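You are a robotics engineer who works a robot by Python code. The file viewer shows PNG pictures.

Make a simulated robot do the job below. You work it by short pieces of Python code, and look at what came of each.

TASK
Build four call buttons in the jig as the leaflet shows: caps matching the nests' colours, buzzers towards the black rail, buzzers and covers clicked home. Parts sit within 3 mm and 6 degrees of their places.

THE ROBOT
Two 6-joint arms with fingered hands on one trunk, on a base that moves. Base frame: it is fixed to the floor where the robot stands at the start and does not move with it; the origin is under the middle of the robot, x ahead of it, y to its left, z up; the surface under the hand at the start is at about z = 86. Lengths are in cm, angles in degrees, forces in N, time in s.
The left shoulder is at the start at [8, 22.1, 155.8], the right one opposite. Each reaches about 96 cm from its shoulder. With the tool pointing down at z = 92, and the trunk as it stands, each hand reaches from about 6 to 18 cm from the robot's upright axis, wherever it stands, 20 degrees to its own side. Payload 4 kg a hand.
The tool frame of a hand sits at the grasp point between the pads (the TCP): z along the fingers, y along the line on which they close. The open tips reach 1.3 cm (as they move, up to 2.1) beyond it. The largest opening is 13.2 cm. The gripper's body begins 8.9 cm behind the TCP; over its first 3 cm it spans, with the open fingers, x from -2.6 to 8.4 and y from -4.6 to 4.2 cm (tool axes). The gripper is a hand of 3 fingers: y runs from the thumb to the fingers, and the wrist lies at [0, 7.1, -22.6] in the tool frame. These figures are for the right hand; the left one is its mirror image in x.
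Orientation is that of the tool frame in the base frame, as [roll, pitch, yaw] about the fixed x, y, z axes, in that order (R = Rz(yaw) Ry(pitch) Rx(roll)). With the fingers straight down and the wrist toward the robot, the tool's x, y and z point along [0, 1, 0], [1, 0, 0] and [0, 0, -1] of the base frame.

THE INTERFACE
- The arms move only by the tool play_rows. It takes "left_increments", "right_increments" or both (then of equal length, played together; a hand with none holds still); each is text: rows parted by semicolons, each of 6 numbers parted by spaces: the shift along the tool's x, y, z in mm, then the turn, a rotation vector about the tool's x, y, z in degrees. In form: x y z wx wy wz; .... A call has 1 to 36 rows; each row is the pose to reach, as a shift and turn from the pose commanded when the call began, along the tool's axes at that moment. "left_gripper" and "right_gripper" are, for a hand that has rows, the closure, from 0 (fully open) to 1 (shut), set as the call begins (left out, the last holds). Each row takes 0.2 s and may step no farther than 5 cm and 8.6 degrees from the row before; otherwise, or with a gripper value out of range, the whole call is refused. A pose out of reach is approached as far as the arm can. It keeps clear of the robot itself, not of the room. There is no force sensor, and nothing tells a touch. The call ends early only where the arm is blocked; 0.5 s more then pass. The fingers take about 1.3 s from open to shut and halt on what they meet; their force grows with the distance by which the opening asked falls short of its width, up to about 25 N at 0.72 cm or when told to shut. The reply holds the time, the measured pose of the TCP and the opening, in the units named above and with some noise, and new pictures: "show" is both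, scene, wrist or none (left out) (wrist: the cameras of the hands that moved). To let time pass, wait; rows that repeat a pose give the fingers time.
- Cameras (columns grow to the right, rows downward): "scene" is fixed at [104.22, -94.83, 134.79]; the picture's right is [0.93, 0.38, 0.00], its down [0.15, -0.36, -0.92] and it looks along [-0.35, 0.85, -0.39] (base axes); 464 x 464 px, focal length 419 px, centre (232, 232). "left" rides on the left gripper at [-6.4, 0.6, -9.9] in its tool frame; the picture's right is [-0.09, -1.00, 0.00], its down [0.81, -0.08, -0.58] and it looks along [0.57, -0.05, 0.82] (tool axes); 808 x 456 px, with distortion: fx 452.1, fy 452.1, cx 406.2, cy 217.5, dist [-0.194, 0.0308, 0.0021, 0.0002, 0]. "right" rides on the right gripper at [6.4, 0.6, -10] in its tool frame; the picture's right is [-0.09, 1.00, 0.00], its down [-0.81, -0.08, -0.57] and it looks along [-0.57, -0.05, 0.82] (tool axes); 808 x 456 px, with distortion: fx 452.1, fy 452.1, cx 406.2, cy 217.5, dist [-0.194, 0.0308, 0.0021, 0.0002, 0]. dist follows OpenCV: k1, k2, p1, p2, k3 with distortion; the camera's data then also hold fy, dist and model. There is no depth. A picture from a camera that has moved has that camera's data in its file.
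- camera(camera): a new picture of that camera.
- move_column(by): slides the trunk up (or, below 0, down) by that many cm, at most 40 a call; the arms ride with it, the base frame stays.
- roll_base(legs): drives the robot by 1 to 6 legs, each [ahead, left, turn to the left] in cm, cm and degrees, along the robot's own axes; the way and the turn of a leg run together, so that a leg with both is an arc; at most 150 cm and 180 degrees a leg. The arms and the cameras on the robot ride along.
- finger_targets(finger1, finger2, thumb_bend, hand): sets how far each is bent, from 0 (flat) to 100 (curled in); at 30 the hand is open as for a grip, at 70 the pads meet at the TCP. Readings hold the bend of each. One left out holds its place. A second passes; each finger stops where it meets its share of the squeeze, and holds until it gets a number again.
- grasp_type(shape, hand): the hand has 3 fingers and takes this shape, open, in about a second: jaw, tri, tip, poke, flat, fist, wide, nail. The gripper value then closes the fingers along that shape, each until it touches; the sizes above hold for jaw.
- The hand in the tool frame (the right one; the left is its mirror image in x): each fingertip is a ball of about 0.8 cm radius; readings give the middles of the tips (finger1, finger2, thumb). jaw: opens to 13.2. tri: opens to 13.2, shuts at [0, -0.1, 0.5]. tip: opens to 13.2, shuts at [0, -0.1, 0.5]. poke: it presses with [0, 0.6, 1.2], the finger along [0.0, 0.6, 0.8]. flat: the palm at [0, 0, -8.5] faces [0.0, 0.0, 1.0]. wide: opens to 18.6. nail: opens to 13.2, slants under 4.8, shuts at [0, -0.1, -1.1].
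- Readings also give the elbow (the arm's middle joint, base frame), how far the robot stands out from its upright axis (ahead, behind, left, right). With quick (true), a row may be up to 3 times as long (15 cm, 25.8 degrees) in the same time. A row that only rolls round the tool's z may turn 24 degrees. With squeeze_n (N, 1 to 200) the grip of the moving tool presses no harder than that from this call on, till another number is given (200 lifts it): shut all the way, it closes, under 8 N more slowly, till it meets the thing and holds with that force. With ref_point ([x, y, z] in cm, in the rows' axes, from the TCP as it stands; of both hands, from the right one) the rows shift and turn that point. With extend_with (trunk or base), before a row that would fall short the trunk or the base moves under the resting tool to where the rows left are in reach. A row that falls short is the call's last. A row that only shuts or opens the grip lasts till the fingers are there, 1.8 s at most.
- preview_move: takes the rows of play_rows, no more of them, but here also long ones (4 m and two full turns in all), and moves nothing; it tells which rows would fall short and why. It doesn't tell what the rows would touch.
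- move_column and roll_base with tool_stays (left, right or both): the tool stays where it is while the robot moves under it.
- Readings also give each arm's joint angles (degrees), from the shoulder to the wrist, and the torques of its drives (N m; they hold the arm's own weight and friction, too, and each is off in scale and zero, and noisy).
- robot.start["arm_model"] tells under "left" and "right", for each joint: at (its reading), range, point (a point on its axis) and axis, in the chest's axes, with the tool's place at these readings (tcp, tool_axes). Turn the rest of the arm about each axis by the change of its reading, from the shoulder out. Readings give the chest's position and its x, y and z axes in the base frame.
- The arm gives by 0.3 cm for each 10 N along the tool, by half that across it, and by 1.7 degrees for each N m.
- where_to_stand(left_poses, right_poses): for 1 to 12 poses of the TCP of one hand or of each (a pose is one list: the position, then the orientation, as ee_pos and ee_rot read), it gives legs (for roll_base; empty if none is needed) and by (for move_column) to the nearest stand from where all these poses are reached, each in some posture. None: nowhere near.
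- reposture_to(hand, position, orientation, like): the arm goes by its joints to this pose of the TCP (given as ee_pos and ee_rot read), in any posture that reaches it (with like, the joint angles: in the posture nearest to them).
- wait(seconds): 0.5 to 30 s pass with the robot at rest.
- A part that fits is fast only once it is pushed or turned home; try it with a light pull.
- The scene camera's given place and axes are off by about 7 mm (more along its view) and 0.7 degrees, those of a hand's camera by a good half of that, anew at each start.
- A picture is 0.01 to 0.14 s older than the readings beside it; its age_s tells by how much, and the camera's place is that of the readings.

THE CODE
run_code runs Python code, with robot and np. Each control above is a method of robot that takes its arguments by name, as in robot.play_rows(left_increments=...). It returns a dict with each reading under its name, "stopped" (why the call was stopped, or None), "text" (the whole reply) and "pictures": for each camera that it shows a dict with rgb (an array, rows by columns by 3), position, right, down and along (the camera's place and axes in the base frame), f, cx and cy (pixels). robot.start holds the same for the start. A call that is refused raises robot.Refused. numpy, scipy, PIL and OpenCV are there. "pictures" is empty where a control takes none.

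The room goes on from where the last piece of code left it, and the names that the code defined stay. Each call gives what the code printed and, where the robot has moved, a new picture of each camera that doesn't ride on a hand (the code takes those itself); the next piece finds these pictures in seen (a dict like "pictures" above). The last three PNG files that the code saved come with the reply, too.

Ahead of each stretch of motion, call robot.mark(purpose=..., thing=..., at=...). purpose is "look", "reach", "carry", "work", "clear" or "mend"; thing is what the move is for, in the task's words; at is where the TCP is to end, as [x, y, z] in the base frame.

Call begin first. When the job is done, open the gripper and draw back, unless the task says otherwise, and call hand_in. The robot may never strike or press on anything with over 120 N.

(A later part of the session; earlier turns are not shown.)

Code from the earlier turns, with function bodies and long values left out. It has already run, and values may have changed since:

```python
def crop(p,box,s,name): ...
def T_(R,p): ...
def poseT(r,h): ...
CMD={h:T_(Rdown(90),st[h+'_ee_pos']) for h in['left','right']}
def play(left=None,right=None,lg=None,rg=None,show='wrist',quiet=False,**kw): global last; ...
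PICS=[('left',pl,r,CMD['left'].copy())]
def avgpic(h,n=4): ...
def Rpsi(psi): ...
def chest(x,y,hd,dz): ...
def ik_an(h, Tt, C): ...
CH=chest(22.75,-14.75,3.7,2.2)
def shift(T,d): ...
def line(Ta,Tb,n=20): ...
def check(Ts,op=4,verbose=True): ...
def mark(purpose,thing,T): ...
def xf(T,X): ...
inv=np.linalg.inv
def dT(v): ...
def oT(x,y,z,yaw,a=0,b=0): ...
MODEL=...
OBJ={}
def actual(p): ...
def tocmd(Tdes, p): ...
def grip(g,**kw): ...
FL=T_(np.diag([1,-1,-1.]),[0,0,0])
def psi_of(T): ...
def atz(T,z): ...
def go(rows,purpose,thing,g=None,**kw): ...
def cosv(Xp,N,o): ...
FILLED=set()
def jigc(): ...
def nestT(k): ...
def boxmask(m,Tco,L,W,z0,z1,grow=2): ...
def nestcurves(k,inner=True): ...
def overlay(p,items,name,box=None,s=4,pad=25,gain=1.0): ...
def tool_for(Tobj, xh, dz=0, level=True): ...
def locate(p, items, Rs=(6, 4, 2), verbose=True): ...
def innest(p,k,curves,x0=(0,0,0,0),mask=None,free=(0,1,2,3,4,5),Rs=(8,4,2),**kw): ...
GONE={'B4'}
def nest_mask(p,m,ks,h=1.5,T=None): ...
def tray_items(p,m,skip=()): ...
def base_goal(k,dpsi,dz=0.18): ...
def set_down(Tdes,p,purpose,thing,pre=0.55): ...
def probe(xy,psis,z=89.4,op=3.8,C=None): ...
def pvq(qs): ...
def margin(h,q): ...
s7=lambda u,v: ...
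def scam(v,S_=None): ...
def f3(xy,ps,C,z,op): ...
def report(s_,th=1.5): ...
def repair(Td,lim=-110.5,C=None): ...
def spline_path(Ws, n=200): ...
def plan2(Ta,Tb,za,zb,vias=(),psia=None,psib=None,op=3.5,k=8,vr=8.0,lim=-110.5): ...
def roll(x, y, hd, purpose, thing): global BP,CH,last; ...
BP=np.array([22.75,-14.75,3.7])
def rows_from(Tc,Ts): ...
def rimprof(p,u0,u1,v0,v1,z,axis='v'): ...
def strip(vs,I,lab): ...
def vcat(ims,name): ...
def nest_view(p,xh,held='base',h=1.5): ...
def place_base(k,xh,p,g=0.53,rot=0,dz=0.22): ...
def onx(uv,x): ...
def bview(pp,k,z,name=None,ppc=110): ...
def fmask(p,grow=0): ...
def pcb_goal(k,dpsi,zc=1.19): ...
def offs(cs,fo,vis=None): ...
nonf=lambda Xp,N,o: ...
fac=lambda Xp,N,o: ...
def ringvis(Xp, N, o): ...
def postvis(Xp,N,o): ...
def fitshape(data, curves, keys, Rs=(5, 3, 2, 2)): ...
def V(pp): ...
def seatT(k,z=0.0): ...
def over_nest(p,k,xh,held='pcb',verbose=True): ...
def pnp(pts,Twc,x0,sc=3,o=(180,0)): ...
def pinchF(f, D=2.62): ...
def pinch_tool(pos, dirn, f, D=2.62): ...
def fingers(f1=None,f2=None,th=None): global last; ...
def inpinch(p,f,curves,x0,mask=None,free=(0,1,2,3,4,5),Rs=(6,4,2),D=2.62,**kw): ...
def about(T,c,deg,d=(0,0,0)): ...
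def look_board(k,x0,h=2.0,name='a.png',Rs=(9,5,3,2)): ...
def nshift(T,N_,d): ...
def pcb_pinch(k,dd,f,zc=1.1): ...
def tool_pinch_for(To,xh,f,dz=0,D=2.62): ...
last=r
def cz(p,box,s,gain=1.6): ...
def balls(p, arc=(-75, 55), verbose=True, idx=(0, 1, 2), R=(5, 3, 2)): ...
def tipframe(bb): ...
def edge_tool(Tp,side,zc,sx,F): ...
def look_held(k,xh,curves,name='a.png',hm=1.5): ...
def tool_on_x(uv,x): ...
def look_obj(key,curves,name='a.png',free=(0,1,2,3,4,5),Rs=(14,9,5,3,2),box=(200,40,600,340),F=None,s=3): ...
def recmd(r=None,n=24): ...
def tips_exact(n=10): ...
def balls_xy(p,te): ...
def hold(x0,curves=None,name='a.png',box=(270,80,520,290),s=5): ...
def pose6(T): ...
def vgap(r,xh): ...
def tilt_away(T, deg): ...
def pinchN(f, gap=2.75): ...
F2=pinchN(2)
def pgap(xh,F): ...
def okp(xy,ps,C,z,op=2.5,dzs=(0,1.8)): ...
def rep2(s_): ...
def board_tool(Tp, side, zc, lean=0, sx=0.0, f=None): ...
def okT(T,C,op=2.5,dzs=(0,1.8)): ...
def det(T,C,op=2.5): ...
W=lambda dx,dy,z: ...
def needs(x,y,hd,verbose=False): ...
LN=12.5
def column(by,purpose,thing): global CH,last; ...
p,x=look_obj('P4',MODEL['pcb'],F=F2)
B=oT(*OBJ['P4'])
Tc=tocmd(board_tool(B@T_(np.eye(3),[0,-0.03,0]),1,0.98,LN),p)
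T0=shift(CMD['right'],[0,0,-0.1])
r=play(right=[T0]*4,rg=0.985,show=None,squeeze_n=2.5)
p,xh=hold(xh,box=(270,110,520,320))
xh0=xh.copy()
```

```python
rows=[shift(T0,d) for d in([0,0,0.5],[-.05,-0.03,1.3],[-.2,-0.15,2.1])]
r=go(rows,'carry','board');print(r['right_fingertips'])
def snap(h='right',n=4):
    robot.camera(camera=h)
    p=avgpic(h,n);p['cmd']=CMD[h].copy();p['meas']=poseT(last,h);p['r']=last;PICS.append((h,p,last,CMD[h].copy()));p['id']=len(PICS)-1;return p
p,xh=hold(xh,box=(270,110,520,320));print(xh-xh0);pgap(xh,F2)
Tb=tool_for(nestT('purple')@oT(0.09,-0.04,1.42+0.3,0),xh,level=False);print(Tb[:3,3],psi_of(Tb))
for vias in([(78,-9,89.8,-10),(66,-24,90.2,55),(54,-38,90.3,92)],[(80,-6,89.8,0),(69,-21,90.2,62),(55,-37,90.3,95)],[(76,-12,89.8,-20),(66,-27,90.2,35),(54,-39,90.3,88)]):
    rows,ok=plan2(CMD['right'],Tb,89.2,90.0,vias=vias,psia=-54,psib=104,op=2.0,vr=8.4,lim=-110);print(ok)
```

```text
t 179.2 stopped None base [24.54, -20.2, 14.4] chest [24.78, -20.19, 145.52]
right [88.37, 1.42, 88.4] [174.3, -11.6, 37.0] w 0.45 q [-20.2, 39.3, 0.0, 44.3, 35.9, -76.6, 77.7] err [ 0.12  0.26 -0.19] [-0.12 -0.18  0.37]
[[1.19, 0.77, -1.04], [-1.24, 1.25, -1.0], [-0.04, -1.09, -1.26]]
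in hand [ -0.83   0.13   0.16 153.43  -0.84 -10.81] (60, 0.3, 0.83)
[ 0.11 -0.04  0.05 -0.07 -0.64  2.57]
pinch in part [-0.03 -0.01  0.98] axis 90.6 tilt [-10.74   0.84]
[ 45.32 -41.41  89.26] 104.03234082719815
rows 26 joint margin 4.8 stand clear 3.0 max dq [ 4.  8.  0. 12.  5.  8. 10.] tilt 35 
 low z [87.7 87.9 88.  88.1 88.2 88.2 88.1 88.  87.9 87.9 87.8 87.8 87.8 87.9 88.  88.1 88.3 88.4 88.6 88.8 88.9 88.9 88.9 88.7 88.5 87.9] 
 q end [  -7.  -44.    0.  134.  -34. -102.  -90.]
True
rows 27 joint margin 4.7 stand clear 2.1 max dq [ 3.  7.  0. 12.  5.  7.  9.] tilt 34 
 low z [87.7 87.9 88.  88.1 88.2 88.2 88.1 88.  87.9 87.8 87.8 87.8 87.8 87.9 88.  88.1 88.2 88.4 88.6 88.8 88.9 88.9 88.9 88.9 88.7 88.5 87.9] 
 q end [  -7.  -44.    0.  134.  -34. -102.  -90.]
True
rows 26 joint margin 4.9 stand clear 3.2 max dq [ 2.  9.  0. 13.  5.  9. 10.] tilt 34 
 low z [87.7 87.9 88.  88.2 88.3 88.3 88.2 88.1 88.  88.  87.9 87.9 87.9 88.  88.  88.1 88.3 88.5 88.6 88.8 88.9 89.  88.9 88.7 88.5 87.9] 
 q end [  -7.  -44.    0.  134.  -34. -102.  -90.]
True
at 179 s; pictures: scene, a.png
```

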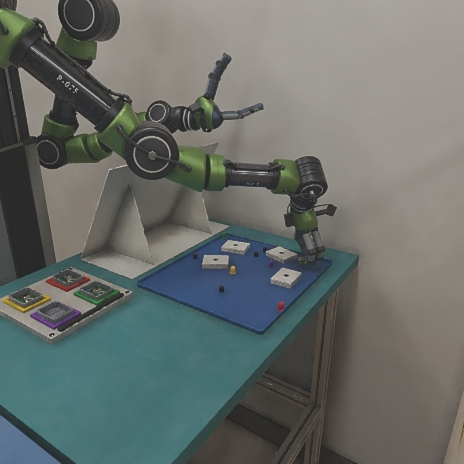

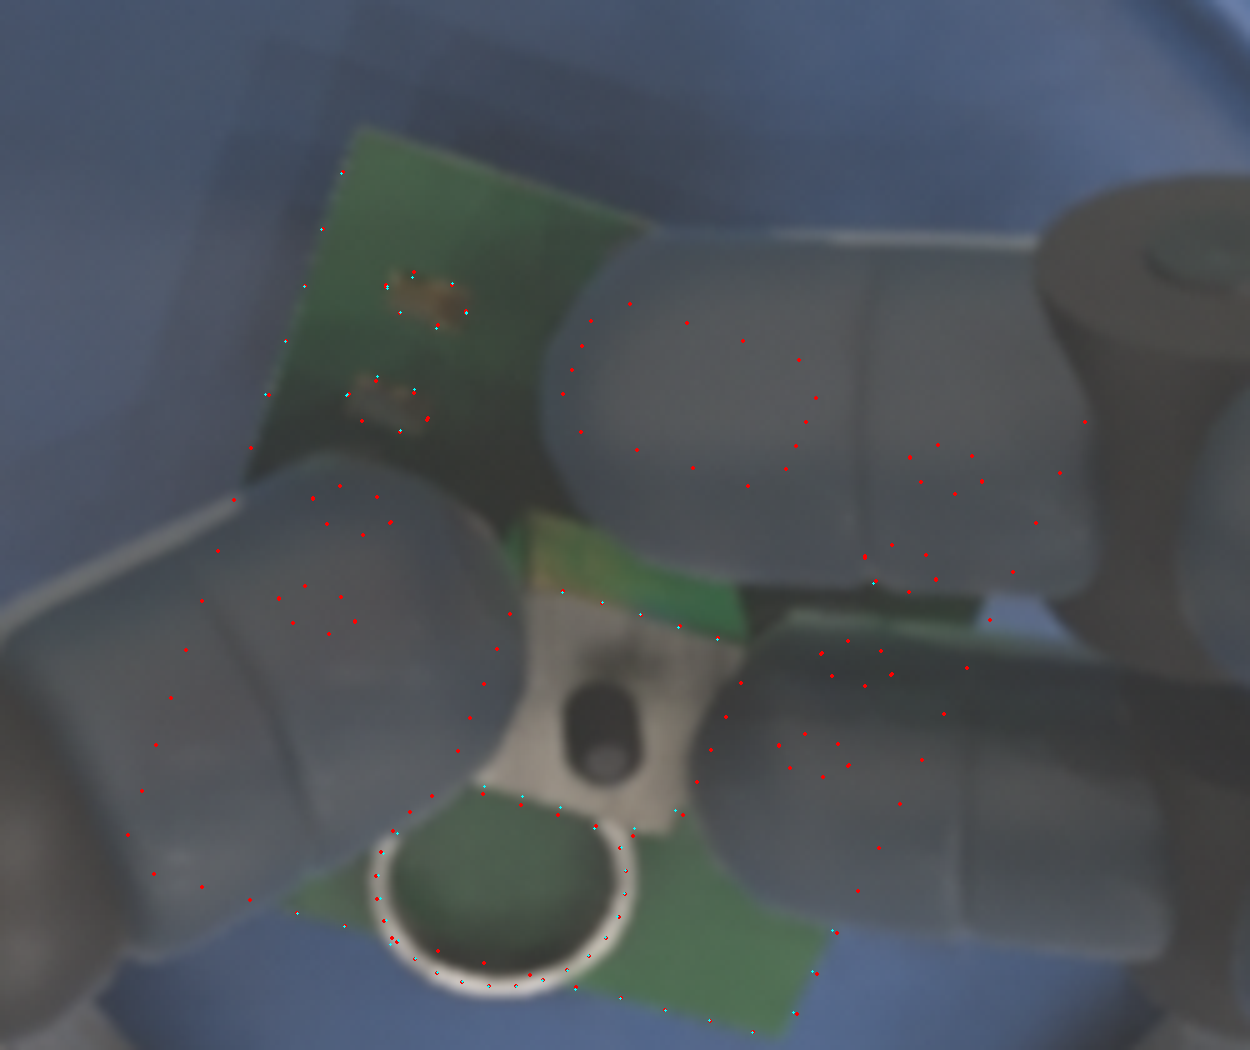

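```python
GONE.add('P4');xh=np.array([-0.92,0.16,0.06,153.5,-0.3,-12.6])
Tb=tool_for(nestT('purple')@oT(0.09,-0.04,1.42+0.35,0),xh,level=False)
rows,ok=plan2(CMD['right'],Tb,89.3,90.1,vias=[(77,-11.5,90.4,-20),(66,-27,90.5,35),(54,-39,90.4,88)],psia=-54,psib=104,op=2.0,vr=8.4,lim=-109.5);print(ok);assert ok
cs=np.array([(a*2.19,b*2,0) for a in(-1,1) for b in(-1,1)])
print([(tuple(T[:2,3].round()),round(xf(T@FL@oT(*xh),cs)[:,2].min(),1)) for T in rows])
r=go(rows,'carry','board');print(r['right_fingertips'])
pG,xh3,xs=look_held('purple',xh,MODEL['pcb']);pgap(xh3,F2)
```

```text
rows 26 joint margin 5.4 stand clear 3.4 max dq [ 2.  9.  0. 13.  5.  9. 10.] tilt 35 
 low z [87.8 88.1 88.4 88.7 88.9 88.8 88.7 88.6 88.4 88.3 88.3 88.2 88.2 88.3 88.3 88.4 88.6 88.7 88.8 89.  89.1 89.1 89.  88.8 88.6 88.1] 
 q end [  -6.  -43.    0.  134.  -34. -103.  -92.]
True
[((np.float64(88.0), np.float64(1.0)), np.float64(89.0)), ((np.float64(86.0), np.float64(-1.0)), np.float64(89.4)), ((np.float64(84.0), np.float64(-3.0)), np.float64(89.6)), ((np.float64(81.0), np.float64(-6.0)), np.float64(89.9)), ((np.float64(79.0), np.float64(-9.0)), np.float64(90.1)), ((np.float64(76.0), np.float64(-13.0)), np.float64(89.9)), ((np.float64(74.0), np.float64(-15.0)), np.float64(89.6)), ((np.float64(73.0), np.float64(-17.0)), np.float64(89.3)), ((np.float64(71.0), np.float64(-19.0)), np.float64(89.1)), ((np.float64(70.0), np.float64(-21.0)), np.float64(89.1)), ((np.float64(69.0), np.float64(-23.0)), np.float64(89.1)), ((np.float64(68.0), np.float64(-24.0)), np.float64(89.2)), ((np.float64(67.0), np.float64(-25.0)), np.float64(89.3)), ((np.float64(66.0), np.float64(-27.0)), np.float64(89.5)), ((np.float64(65.0), np.float64(-28.0)), np.float64(89.4)), ((np.float64(64.0), np.float64(-29.0)), np.float64(89.3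)), ((np.float64(63.0), np.float64(-30.0)), np.float64(89.3)), ((np.float64(62.0), np.float64(-32.0)), np.float64(89.3)), ((np.float64(61.0), np.float64(-33.0)), np.float64(89.4)), ((np.float64(59.0), np.float64(-35.0)), np.float64(89.6)), ((np.float64(57.0), np.float64(-37.0)), np.float64(89.8)), ((np.float64(55.0), np.float64(-39.0)), np.float64(90.0)), ((np.float64(51.0), np.float64(-40.0)), np.float64(90.1)), ((np.float64(48.0), np.float64(-41.0)), np.float64(90.0)), ((np.float64(46.0), np.float64(-41.0)), np.float64(89.8)), ((np.float64(45.0), np.float64(-41.0)), np.float64(89.3))]
t 185.6 stopped None base [24.54, -20.2, 14.4] chest [24.64, -20.26, 145.45]
right [45.08, -41.29, 89.6] [174.4, -11.6, -165.2] w 0.44 q [-7.0, -43.2, 0.0, 134.2, -33.9, -104.2, -91.5] err [-0.17  0.13  0.14] [0.33 0.46 0.24]
[[1.19, 0.77, -1.04], [-1.24, 1.25, -1.0], [-0.04, -1.09, -1.26]]
in hand [ -0.89   0.17   0.01 152.51  -2.25 -12.17] (56, 0.16, 0.93)
located [ 45.13 -41.16  89.66] psi 103.61 tilt [-12.54   2.56] vs meas [-0.09  0.13  0.01 -0.02  0.02  0.02] vs cmd [-0.11  0.25  0.2 ] 72 med 0.12
held part in nest [-0.11  0.16  1.92] yaw -0.94 tilt [0.78 2.61]
shell [ 0.07 -0.04  0.07  0.15  0.    0.  ] (27, 0.22, 0.96)
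pinch in part [-0.04 -0.05  1.15] axis 91.3 tilt [-12.08   2.23]
at 186 s; pictures: scene, a.png
```

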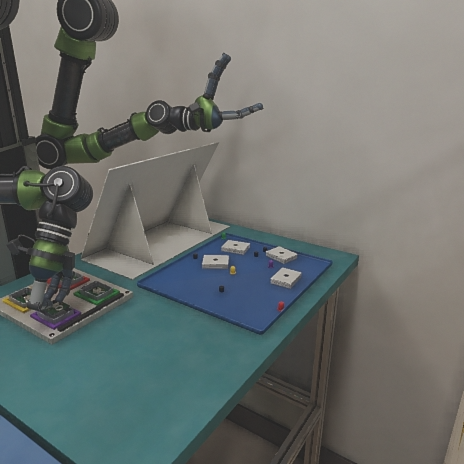

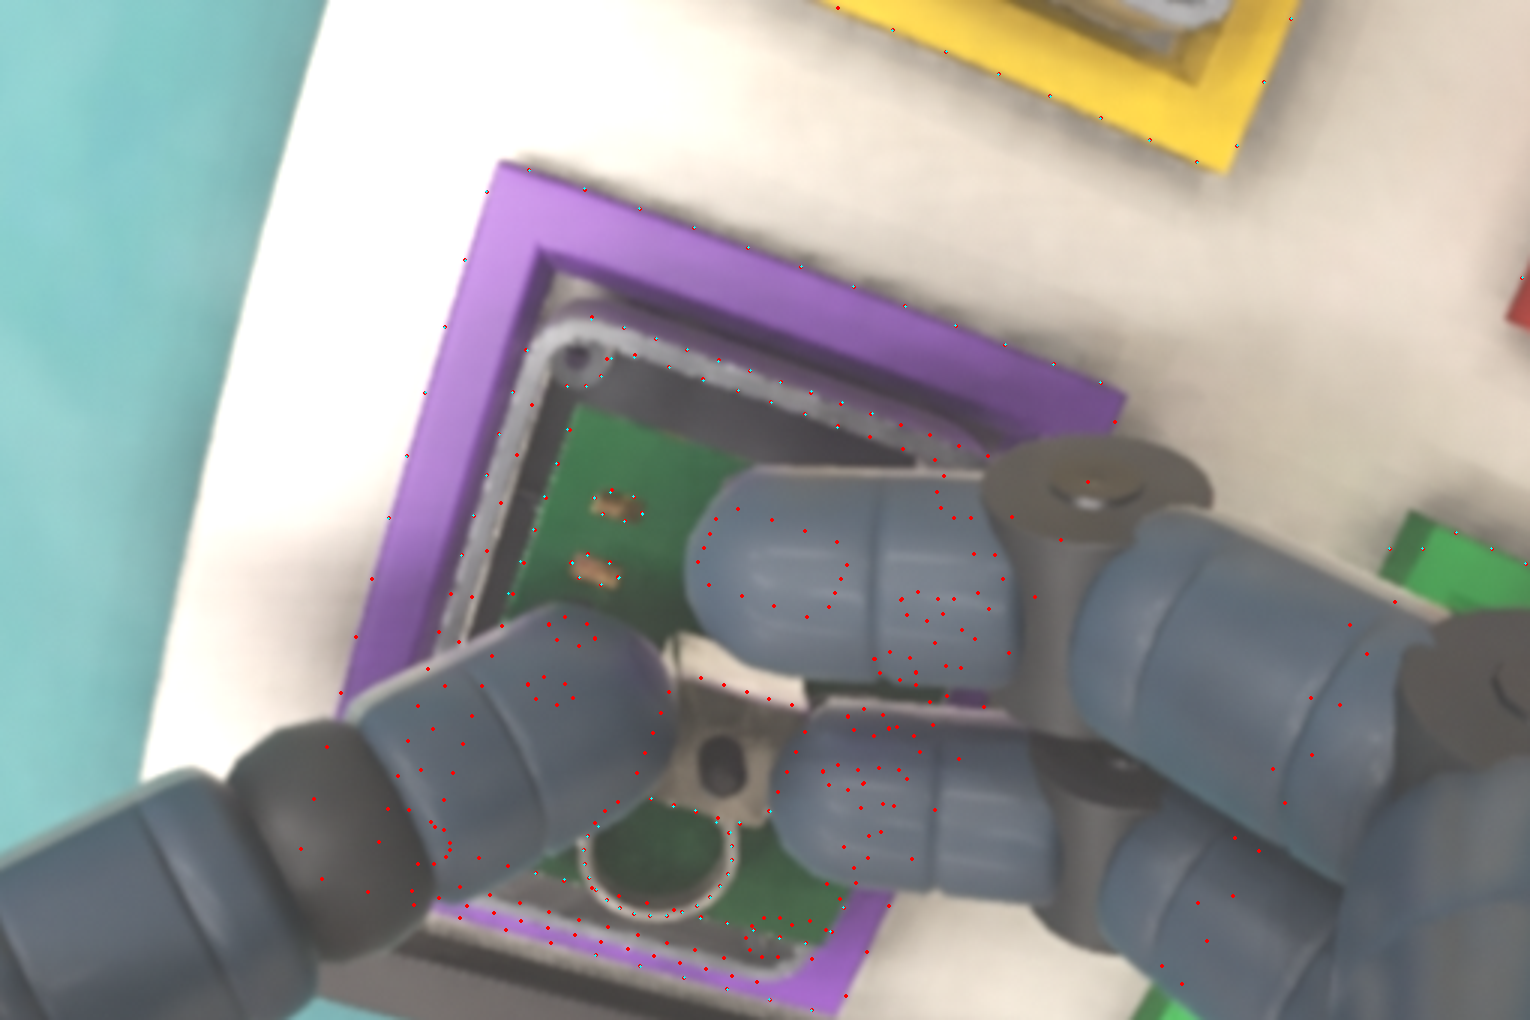

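```python
xh=xh3.copy();xh[4]=-1.2
Tc=tocmd(tool_for(nestT('purple')@oT(0.05,-0.02,1.6,0.1),xh,level=False),pG)
r=go([atz(Tc,Tc[2,3]+.2),Tc],'carry','board')
pG,xh3,xs=look_held('purple',xh,MODEL['pcb'])
```

```text
t 186.3 stopped None base [24.54, -20.2, 14.4] chest [24.6, -20.24, 145.45]
right [45.29, -41.31, 89.27] [172.9, -9.9, -163.9] w 0.44 q [-4.3, -44.5, 0.0, 134.6, -33.0, -99.8, -93.3] err [-0.07  0.34  0.15] [-0.11  0.14  0.25]
in hand [ -0.9    0.17  -0.   152.51  -2.32 -12.27] (56, 0.2, 0.93)
located [ 45.2  -41.25  89.41] psi 104.98 tilt [-11.42   4.08] vs meas [-0.01  0.13 -0.08 -0.02  0.03 -0.1 ] vs cmd [-0.17  0.4   0.29] 73 med 0.13
held part in nest [-0.03  0.12  1.68] yaw 0.26 tilt [-0.16  0.67]
shell [ 0.08 -0.05  0.07 -0.03  0.    0.  ] (31, 0.19, 0.97)
at 186 s; pictures: scene, a.png
```

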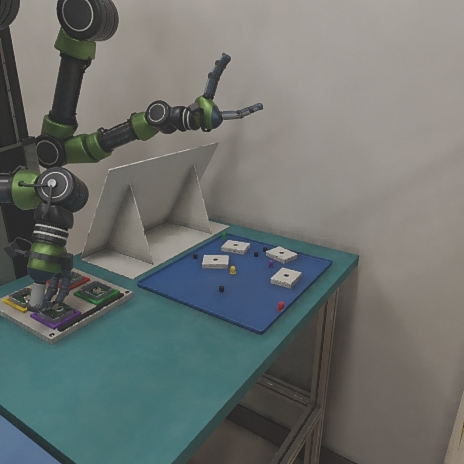

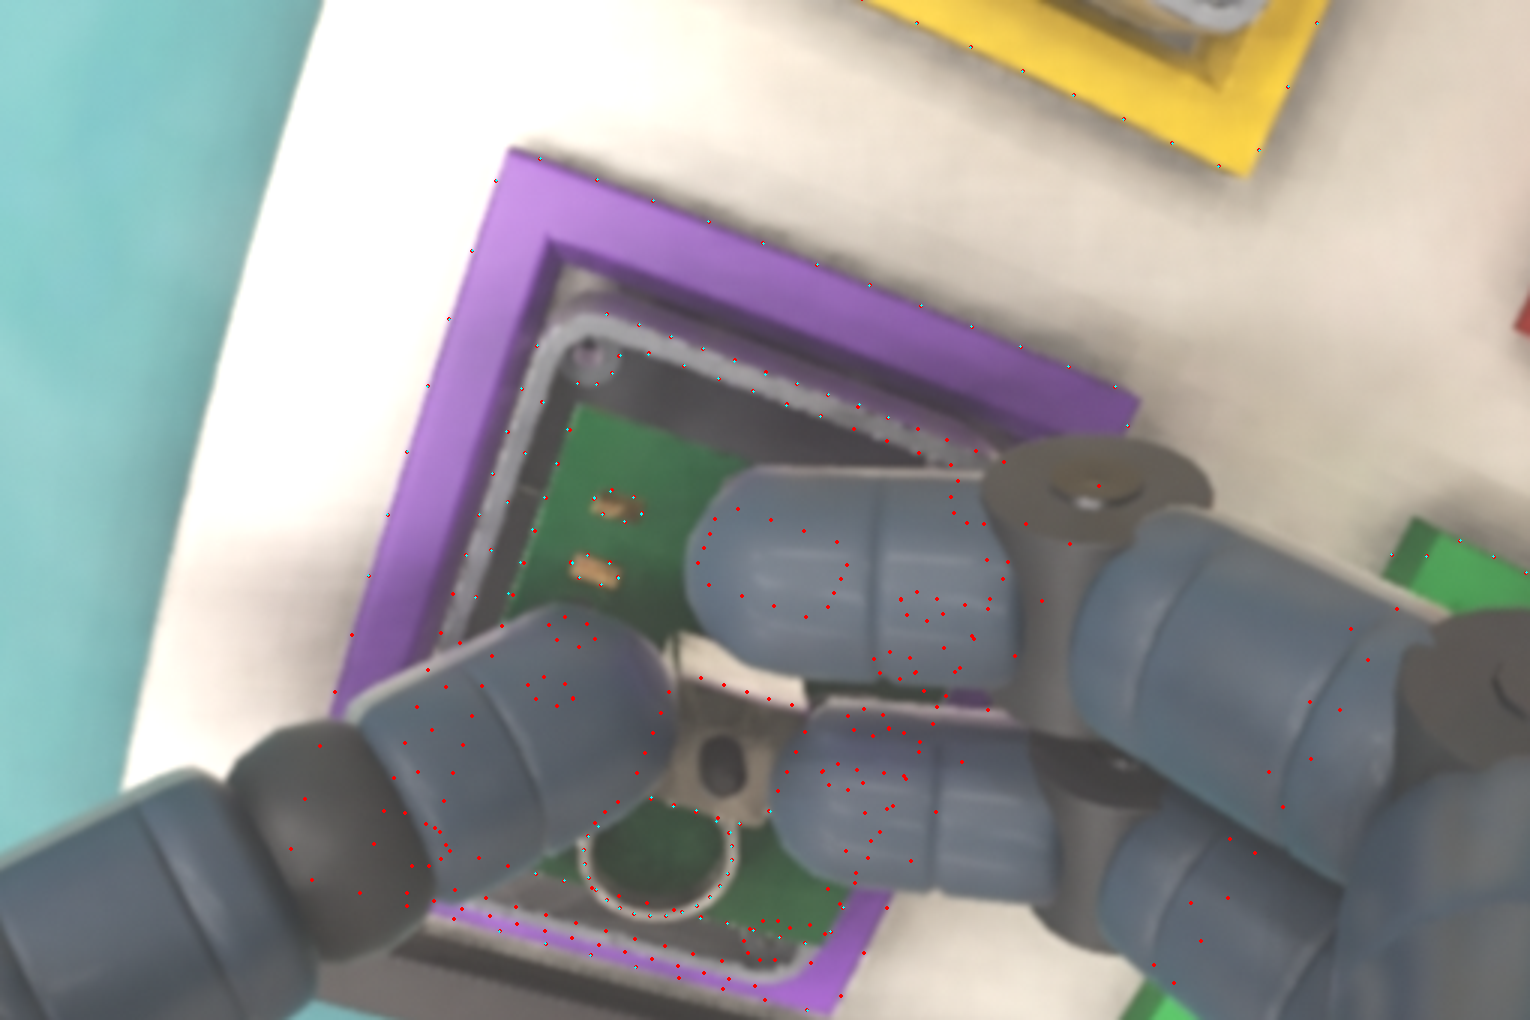

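```python
xh=xh3.copy();xh[4]=-1.6
Tc=tocmd(tool_for(nestT('purple')@oT(0.07,-0.04,1.52,0.1),xh,level=False),pG)
r=go([atz(Tc,Tc[2,3]+.1),Tc],'carry','board')
pG,xh3,xs=look_held('purple',xh,MODEL['pcb'])
```

```text
t 187.0 stopped None base [24.54, -20.2, 14.4] chest [24.62, -20.25, 145.45]
right [45.4, -41.45, 89.18] [172.9, -9.9, -163.9] w 0.44 q [-3.3, -44.3, 0.0, 134.3, -33.1, -99.2, -94.1] err [-0.02  0.38  0.22] [-0.06 -0.01  0.15]
in hand [ -0.9    0.16   0.01 152.62  -1.77 -11.86] (54, 0.18, 0.94)
located [ 45.33 -41.41  89.29] psi 104.98 tilt [-11.36   4.05] vs meas [ 0.04  0.1   0.04  0.03  0.02 -0.06] vs cmd [-0.09  0.41  0.33] 69 med 0.11
held part in nest [ 0.14 -0.01  1.57] yaw 0.31 tilt [0.17 0.12]
shell [ 0.08 -0.06  0.07 -0.17  0.    0.  ] (33, 0.29, 1.0)
at 187 s; pictures: scene, a.png
```

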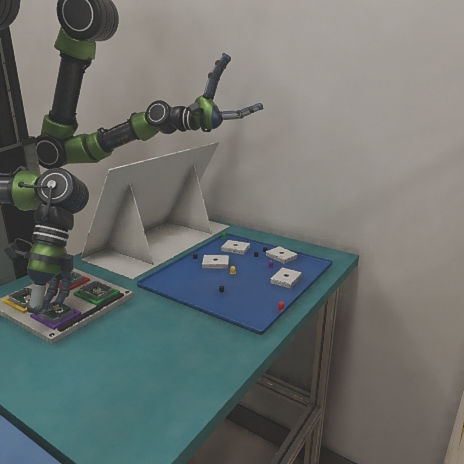

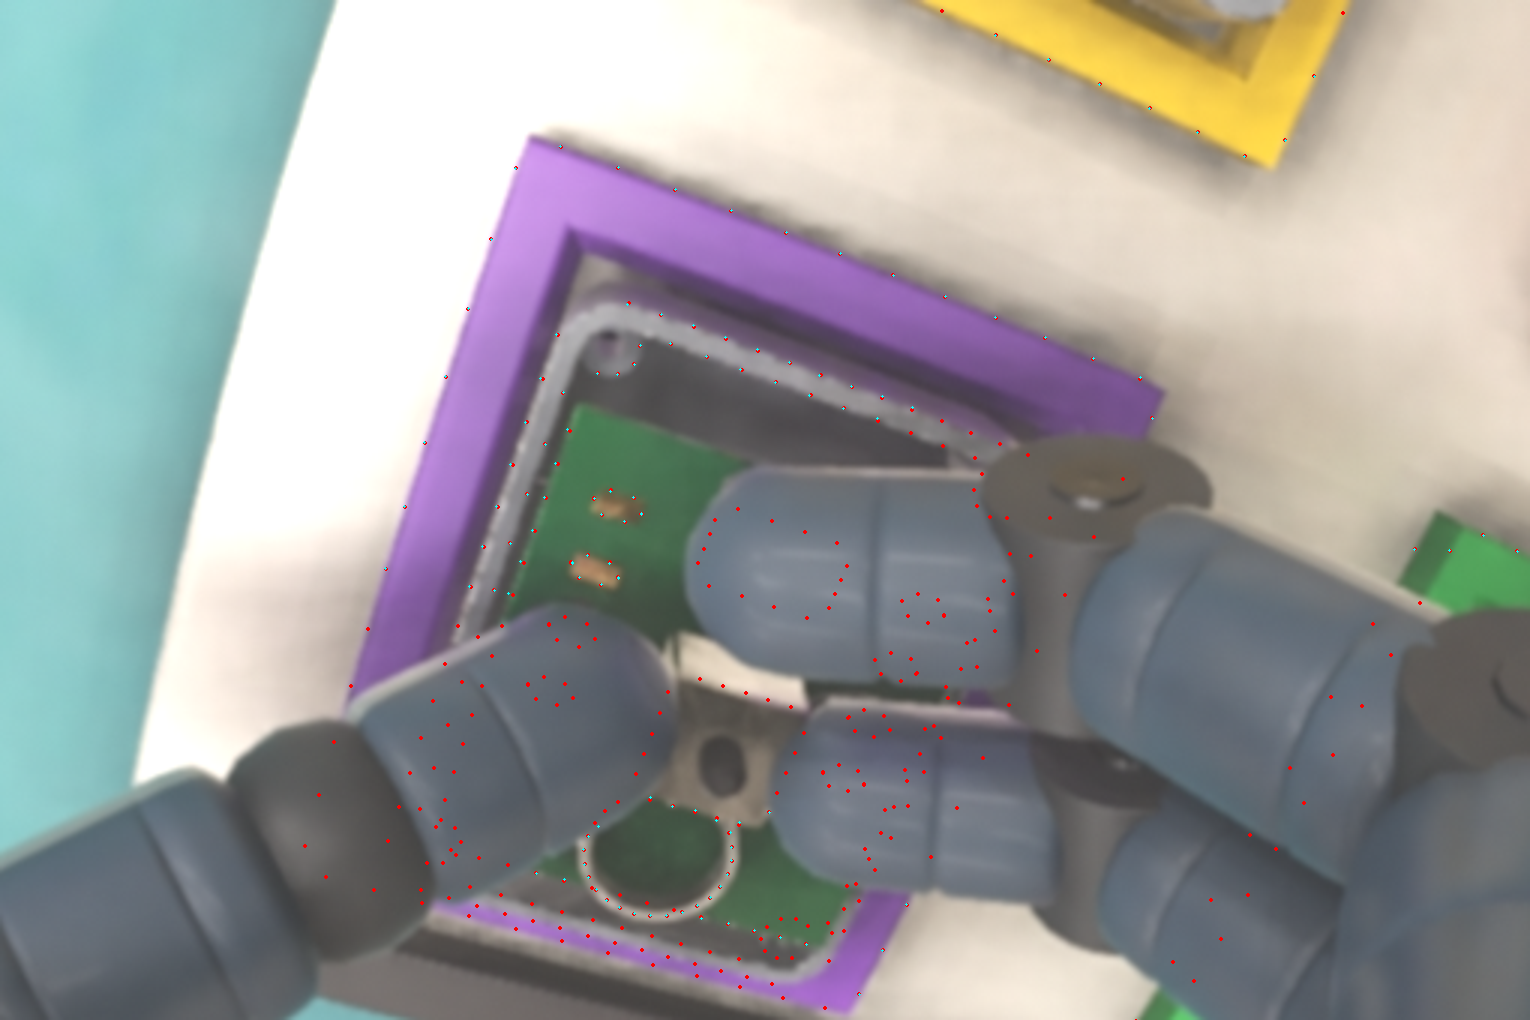

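```python
xh=xh3.copy()
Tc=tocmd(tool_for(nestT('purple')@oT(0.08,-0.06,0.98,0.1),xh,level=False),pG)
r=go(line(CMD['right'],Tc,3)[1:],'carry','board')
pG,xh3,xs=look_held('purple',xh,MODEL['pcb'])
```

```text
t 187.8 stopped None base [24.54, -20.2, 14.4] chest [24.63, -20.26, 145.45]
right [45.2, -41.43, 88.47] [172.9, -9.9, -164.3] w 0.44 q [-3.5, -44.2, 0.0, 133.1, -32.9, -98.7, -92.9] err [-0.15  0.43  0.11] [-0.08  0.17  0.36]
in hand [ -0.93   0.17  -0.03 152.45  -2.41 -12.43] (55, 0.19, 0.96)
located [ 45.3  -41.35  88.6 ] psi 104.47 tilt [-11.34   4.15] vs meas [-0.08  0.11 -0.02  0.02  0.   -0.04] vs cmd [-0.05  0.51  0.23] 69 med 0.08
held part in nest [0.12 0.04 0.84] yaw -0.30 tilt [-0.37  0.8 ]
shell [ 0.09 -0.05  0.07  0.09  0.    0.  ] (48, 0.44, 0.94)
at 188 s; pictures: scene, a.png
```

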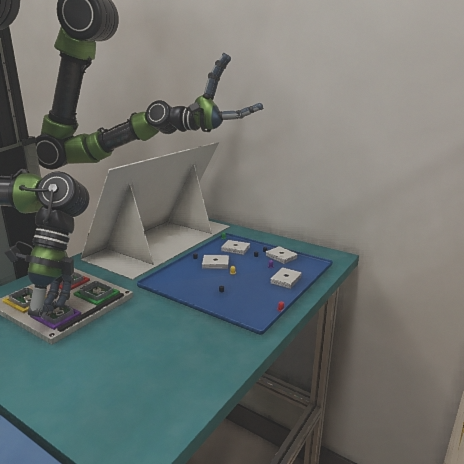

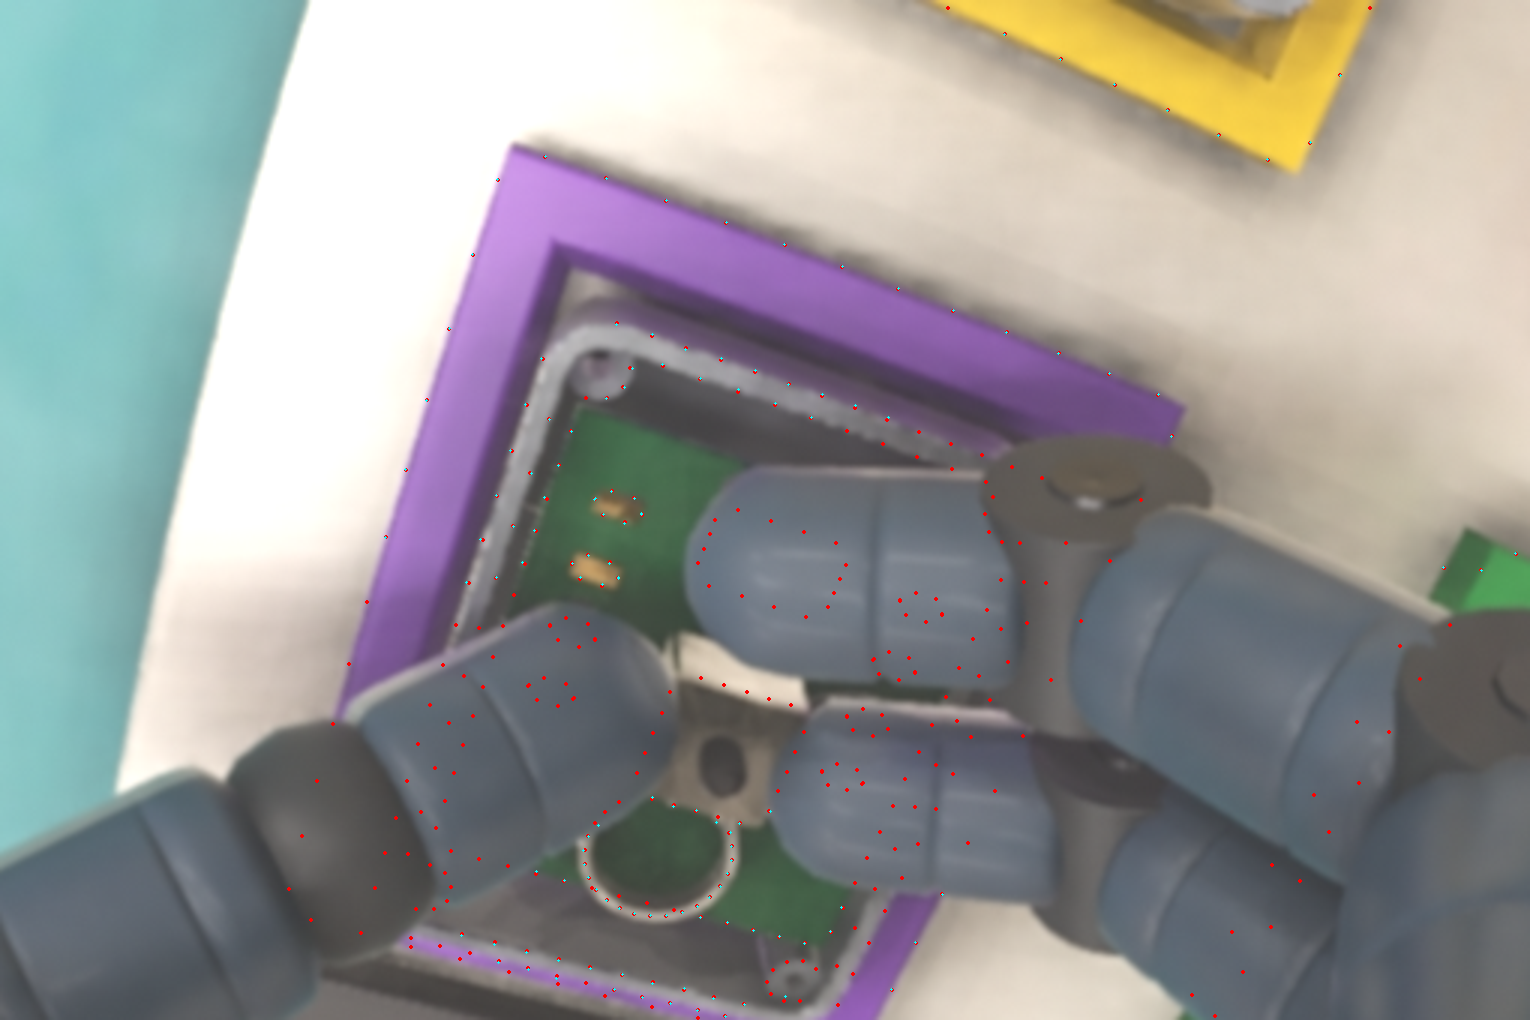

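```python
T0=shift(CMD['right'],[0,0,0.05])
rows=[T0,shift(T0,[0,0,0.1]),shift(T0,[0,0,0.4]),shift(T0,[0,0,1.0]),shift(T0,[0,0,1.6])]
r=go(rows,'clear','board',g=0.87,squeeze_n=12);print(r['right_fingertips'])
pH,xg=look_board('purple',[(0.08,-0.03,0.2,0),(0.3,0.0,0.2,0),(-0.2,0.0,0.2,0),(0,0.0,0.7,0,15,0)],h=1.6)
xs,it2,q2=innest(pH,'purple',MODEL['base2'],x0=(0.08,-0.05,0.07,0),mask=fmask(pH),free=(0,1,3),Rs=(5,3,2));print('shell',xs,q2)
```

```text
t 190.1 stopped None base [24.54, -20.2, 14.4] chest [24.62, -20.26, 145.45]
right [45.42, -41.47, 90.35] [172.9, -9.9, -164.3] w 1.75 q [-3.1, -44.4, 0.0, 136.1, -33.2, -100.7, -94.7] err [0.07 0.39 0.34] [-0.08  0.17  0.36]
[[1.22, 1.65, -1.04], [-1.23, 1.61, -1.07], [0.0, -1.82, -1.31]]
located [ 45.37 -41.41  90.3 ] psi 104.47 tilt [-11.34   4.22] vs meas [-0.04  0.04  0.09 -0.05  0.04  0.03] vs cmd [0.02 0.45 0.28] 73 med 0.14
board [ 0.1   0.37  0.47  3.31  9.06 -0.86] (48, 0.19, 0.92)
shell [ 0.06 -0.05  0.07  0.44  0.    0.  ] (36, 0.29, 0.94)
at 190 s; pictures: scene, a.png
```

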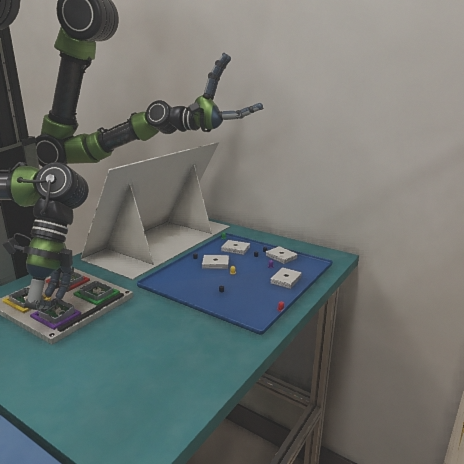

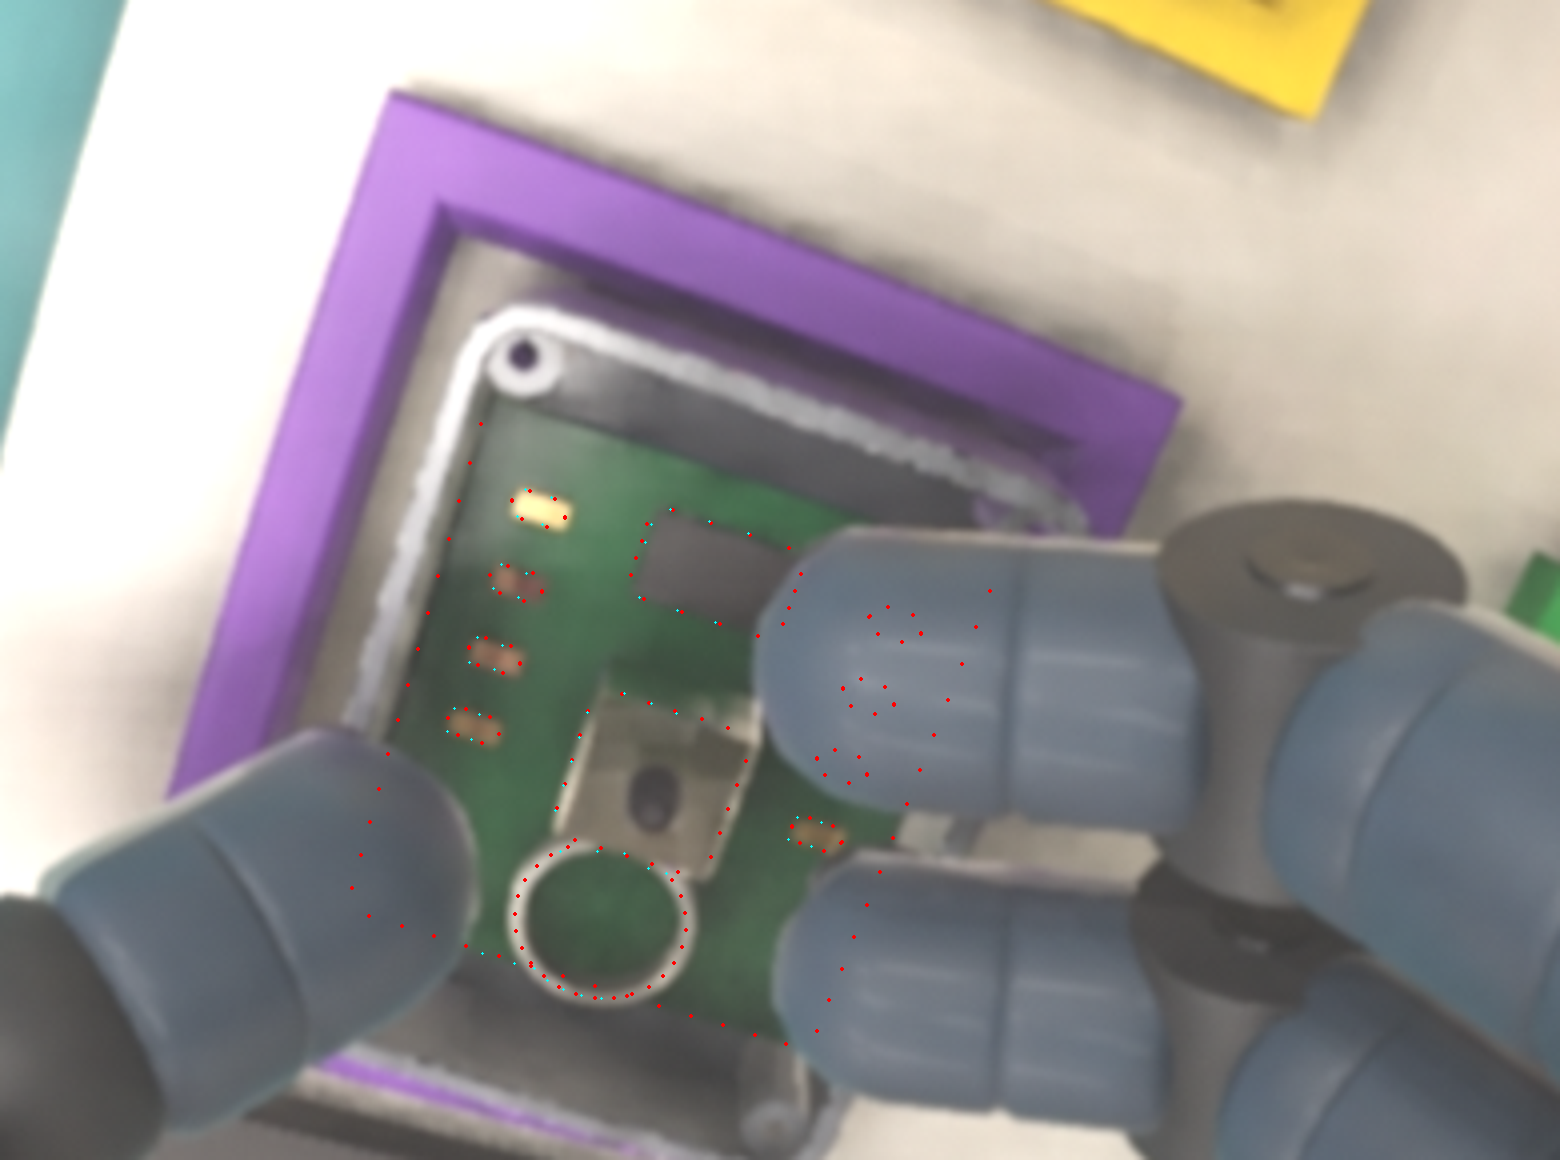

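```python
p=snap(n=8);m=fmask(p)
its=locate(p,[(oT(*OBJ['jig']),jigc(),nest_mask(p,m.copy(),FILLED,1.9))])
for x0 in[(0.1,0.4,0.3,3,9,0),(0.1,0.3,0.3,0,6,0)]:
    xs,it2,q2=innest(p,'purple',MODEL['base2'],x0=x0,mask=m,Rs=(8,5,3,2));print('shell',xs,q2)
xg,it1,q1=innest(p,'purple',MODEL['pcb'],x0=xg,mask=m,Rs=(5,3,2));print('board',xg,q1)
print('board in shell',pose6(inv(oT(*xs))@oT(*xg)))
overlay(p,[it1,it2],'a.png',box=(230,20,620,380),s=3,gain=1.3)
s=avgpic('scene',10);crop(s,(0,265,130,345),10,'s.png')
```

```text
located [ 45.37 -41.41  90.32] psi 104.49 tilt [-11.28   4.17] vs meas [-0.03  0.05  0.07  0.01  0.    0.03] vs cmd [0.02 0.45 0.3 ] 66 med 0.08
shell [ 0.04  0.38  0.35  1.64  7.34 -0.91] (65, 0.34, 0.94)
shell [ 0.04  0.38  0.35  1.64  7.34 -0.94] (65, 0.34, 0.94)
board [ 0.09  0.38  0.52  2.76  7.36 -0.8 ] (92, 0.16, 0.93)
board in shell [0.06 0.01 0.17 1.1  0.03 0.29]
at 190 s; pictures: a.png, s.png
```

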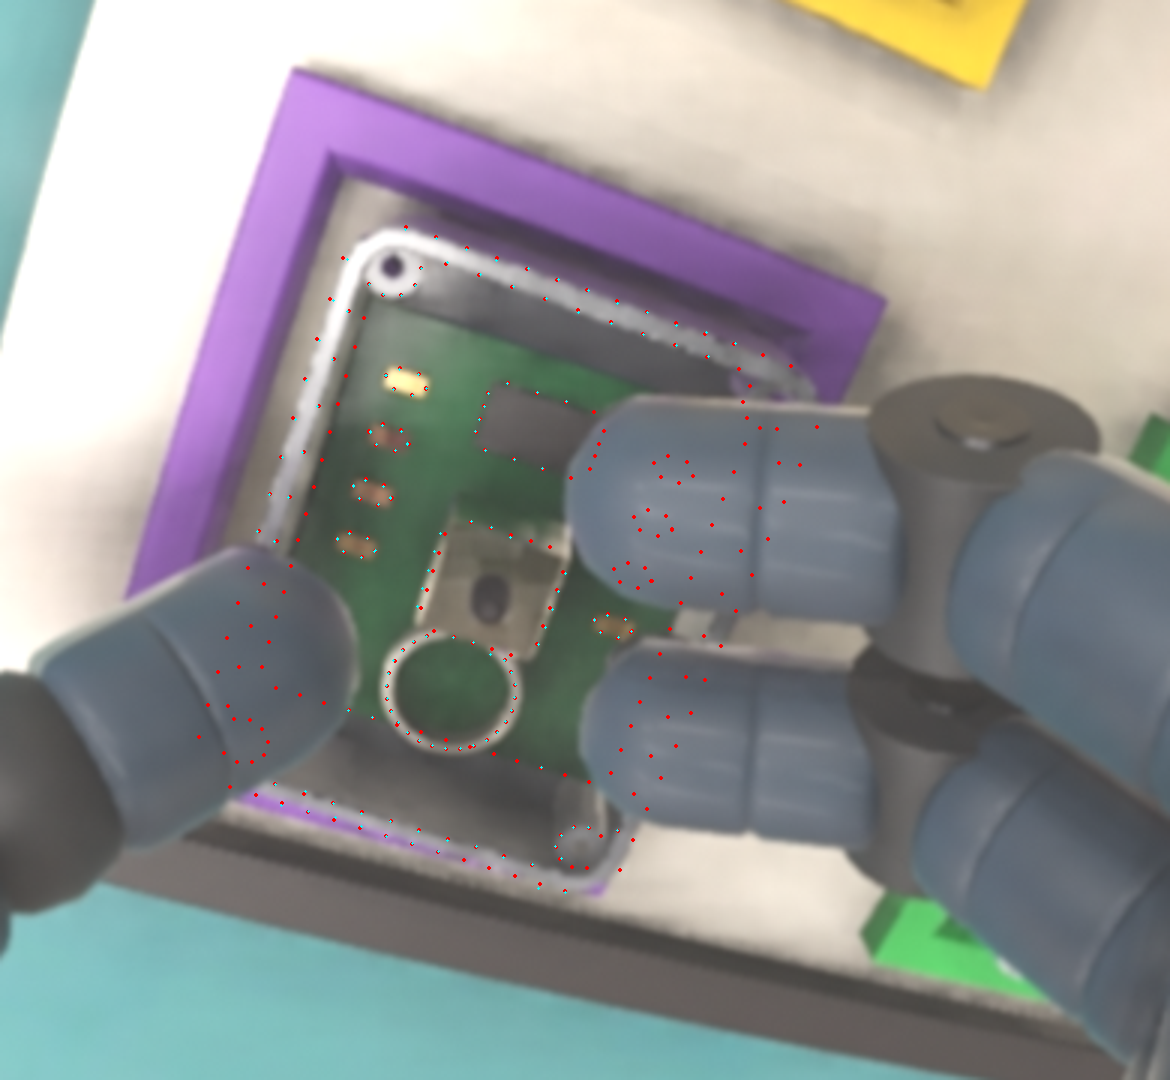

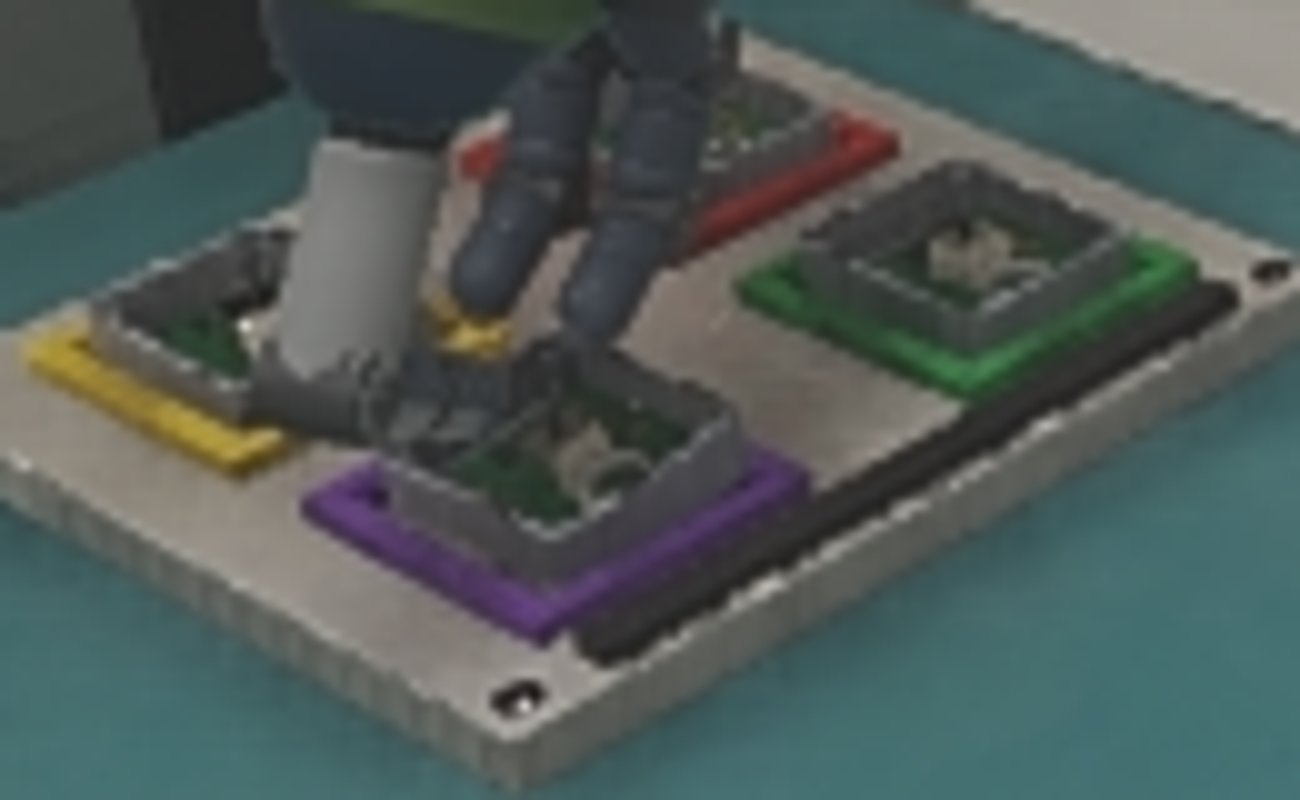

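```python
probe(nestT('purple')[:2,3],[78,85,90,104],z=89.7,op=4)
C2=chest(*BP,2.2);probe(nestT('purple')[:2,3],[78],z=89.7,op=4,C=C2)
print(CH[:3,3],C2[:3,3])
```

```text
psi 78  q [ -14.  -43.  134.  -33. -116.  -57.] m -1 cl 7.0  q [ -14.  -44.  139.  -34. -120.  -60.] m -5 cl 7.1
 psi 85  q [ -17.  -44.  134.  -34. -112.  -61.] m 3 cl 7.0  q [ -17.  -45.  140.  -35. -116.  -64.] m -1 cl 7.0
 psi 90  q [ -19.  -45.  135.  -35. -110.  -63.] m 5 cl 7.1  q [ -19.  -46.  140.  -36. -114.  -66.] m 1 cl 7.1
 psi 104  q [ -24.  -48.  135.  -37. -103.  -69.] m 12 cl 7.8  q [ -24.  -49.  141.  -38. -107.  -72.] m 6 cl 7.8
 psi 78  q [ -14.  -38.  110.  -30. -100.  -47.] m 15 cl 7.2  q [ -14.  -40.  116.  -30. -103.  -49.] m 12 cl 7.2
[ 24.82 -20.35 145.4 ] [ 24.82 -20.35 158.1 ]
at 190 s; pictures: none, as the robot has not moved
```

```python
NP=nestT('purple');xsP=xs.copy()
def tool_at_tip(R,tip,pt): return T_(R,np.array(pt)-R@np.array(tip))
Rp=(T_(Rpsi(93),[0,0,0])@dT([0,0,0,-3,0,0]))[:3,:3]
tip=np.array([1.16,4.5,0.55])
Tpre=tool_at_tip(Rp,tip,xf(NP,[0,3.85,2.7])[0]);Tpre=tocmd(Tpre,p)
print(xf(inv(NP)@Tpre,[tip,[-1.2,4.5,.55],[0,-4.6,.4]]),ik_an('right',Tpre,CH))
Ls=line(CMD['right'],Tpre,101);z0=CMD['right'][2,3]
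rows=[atz(Ls[a],z) for a,z in((15,z0+.5),(45,z0+1.0),(75,z0+1.1),(95,z0+.9),(100,Tpre[2,3]+.1),(100,Tpre[2,3]))]
print(check(rows,4),[round(ik_an('right',T,CH)[5],1) for T in rows],[round(T[2,3],1) for T in rows])
```

```text
[[ 0.06  3.4   2.39]
 [ 2.33  4.02  2.39]
 [ 3.59 -5.06  2.07]] [ -3.23 -44.44   0.   135.92 -36.34 -99.82 -79.4 ]
rows 6 joint margin 9.5 stand clear 9.1 max dq [0. 0. 0. 1. 1. 1. 5.] tilt 10 
 low z [88.9 89.5 89.7 89.5 89.  88.9] 
 q end [  -3.  -44.    0.  136.  -36. -100.  -79.]
True [np.float64(-100.1), np.float64(-100.6), np.float64(-100.7), np.float64(-100.6), np.float64(-99.9), np.float64(-99.8)] [np.float64(90.5), np.float64(91.0), np.float64(91.1), np.float64(90.9), np.float64(90.4), np.float64(90.3)]
at 190 s; pictures: none, as the robot has not moved
```

```python
r=go(rows,'mend','base shell',g=0.44);print(r['right_fingertips'],r['right_width'])
p=snap(n=6);m=fmask(p)
its=locate(p,[(oT(*OBJ['jig']),jigc(),nest_mask(p,m.copy(),FILLED,1.9))])
xs,it2,q2=innest(p,'purple',MODEL['base2'],x0=xsP,mask=m,Rs=(8,5,3,2));print('shell',xs,q2)
te=tips_exact(6);print(xf(inv(NP)@actual(p),te-np.array([.04,0,0])))
overlay(p,[it2],'a.png',box=(130,0,680,380),s=3,gain=1.2)
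```

```text
t 191.6 stopped None base [24.54, -20.2, 14.4] chest [24.62, -20.26, 145.45]
right [48.3, -41.97, 90.41] [176.9, -0.3, -176.8] w 7.44 q [-3.6, -44.4, 0.0, 136.4, -36.2, -100.6, -79.3] err [0.02 0.45 0.15] [-0.16  0.44  0.17]
[[1.19, 4.52, 0.57], [-1.2, 4.48, 0.57], [0.05, -4.62, 0.46]] 7.44
located [ 48.31 -42.    90.47] psi 93.22 tilt [-0.47  3.09] vs meas [-0.04  0.05 -0.02  0.    0.01  0.  ] vs cmd [0.03 0.42 0.21] 44 med 0.08
shell [ 0.02  0.39  0.33  1.58  7.44 -0.52] (86, 0.29, 0.91)
[[-0.12  4.11  2.88]
 [ 2.19  4.79  2.85]
 [ 3.41 -4.34  2.5 ]]
at 192 s; pictures: scene, a.png
```

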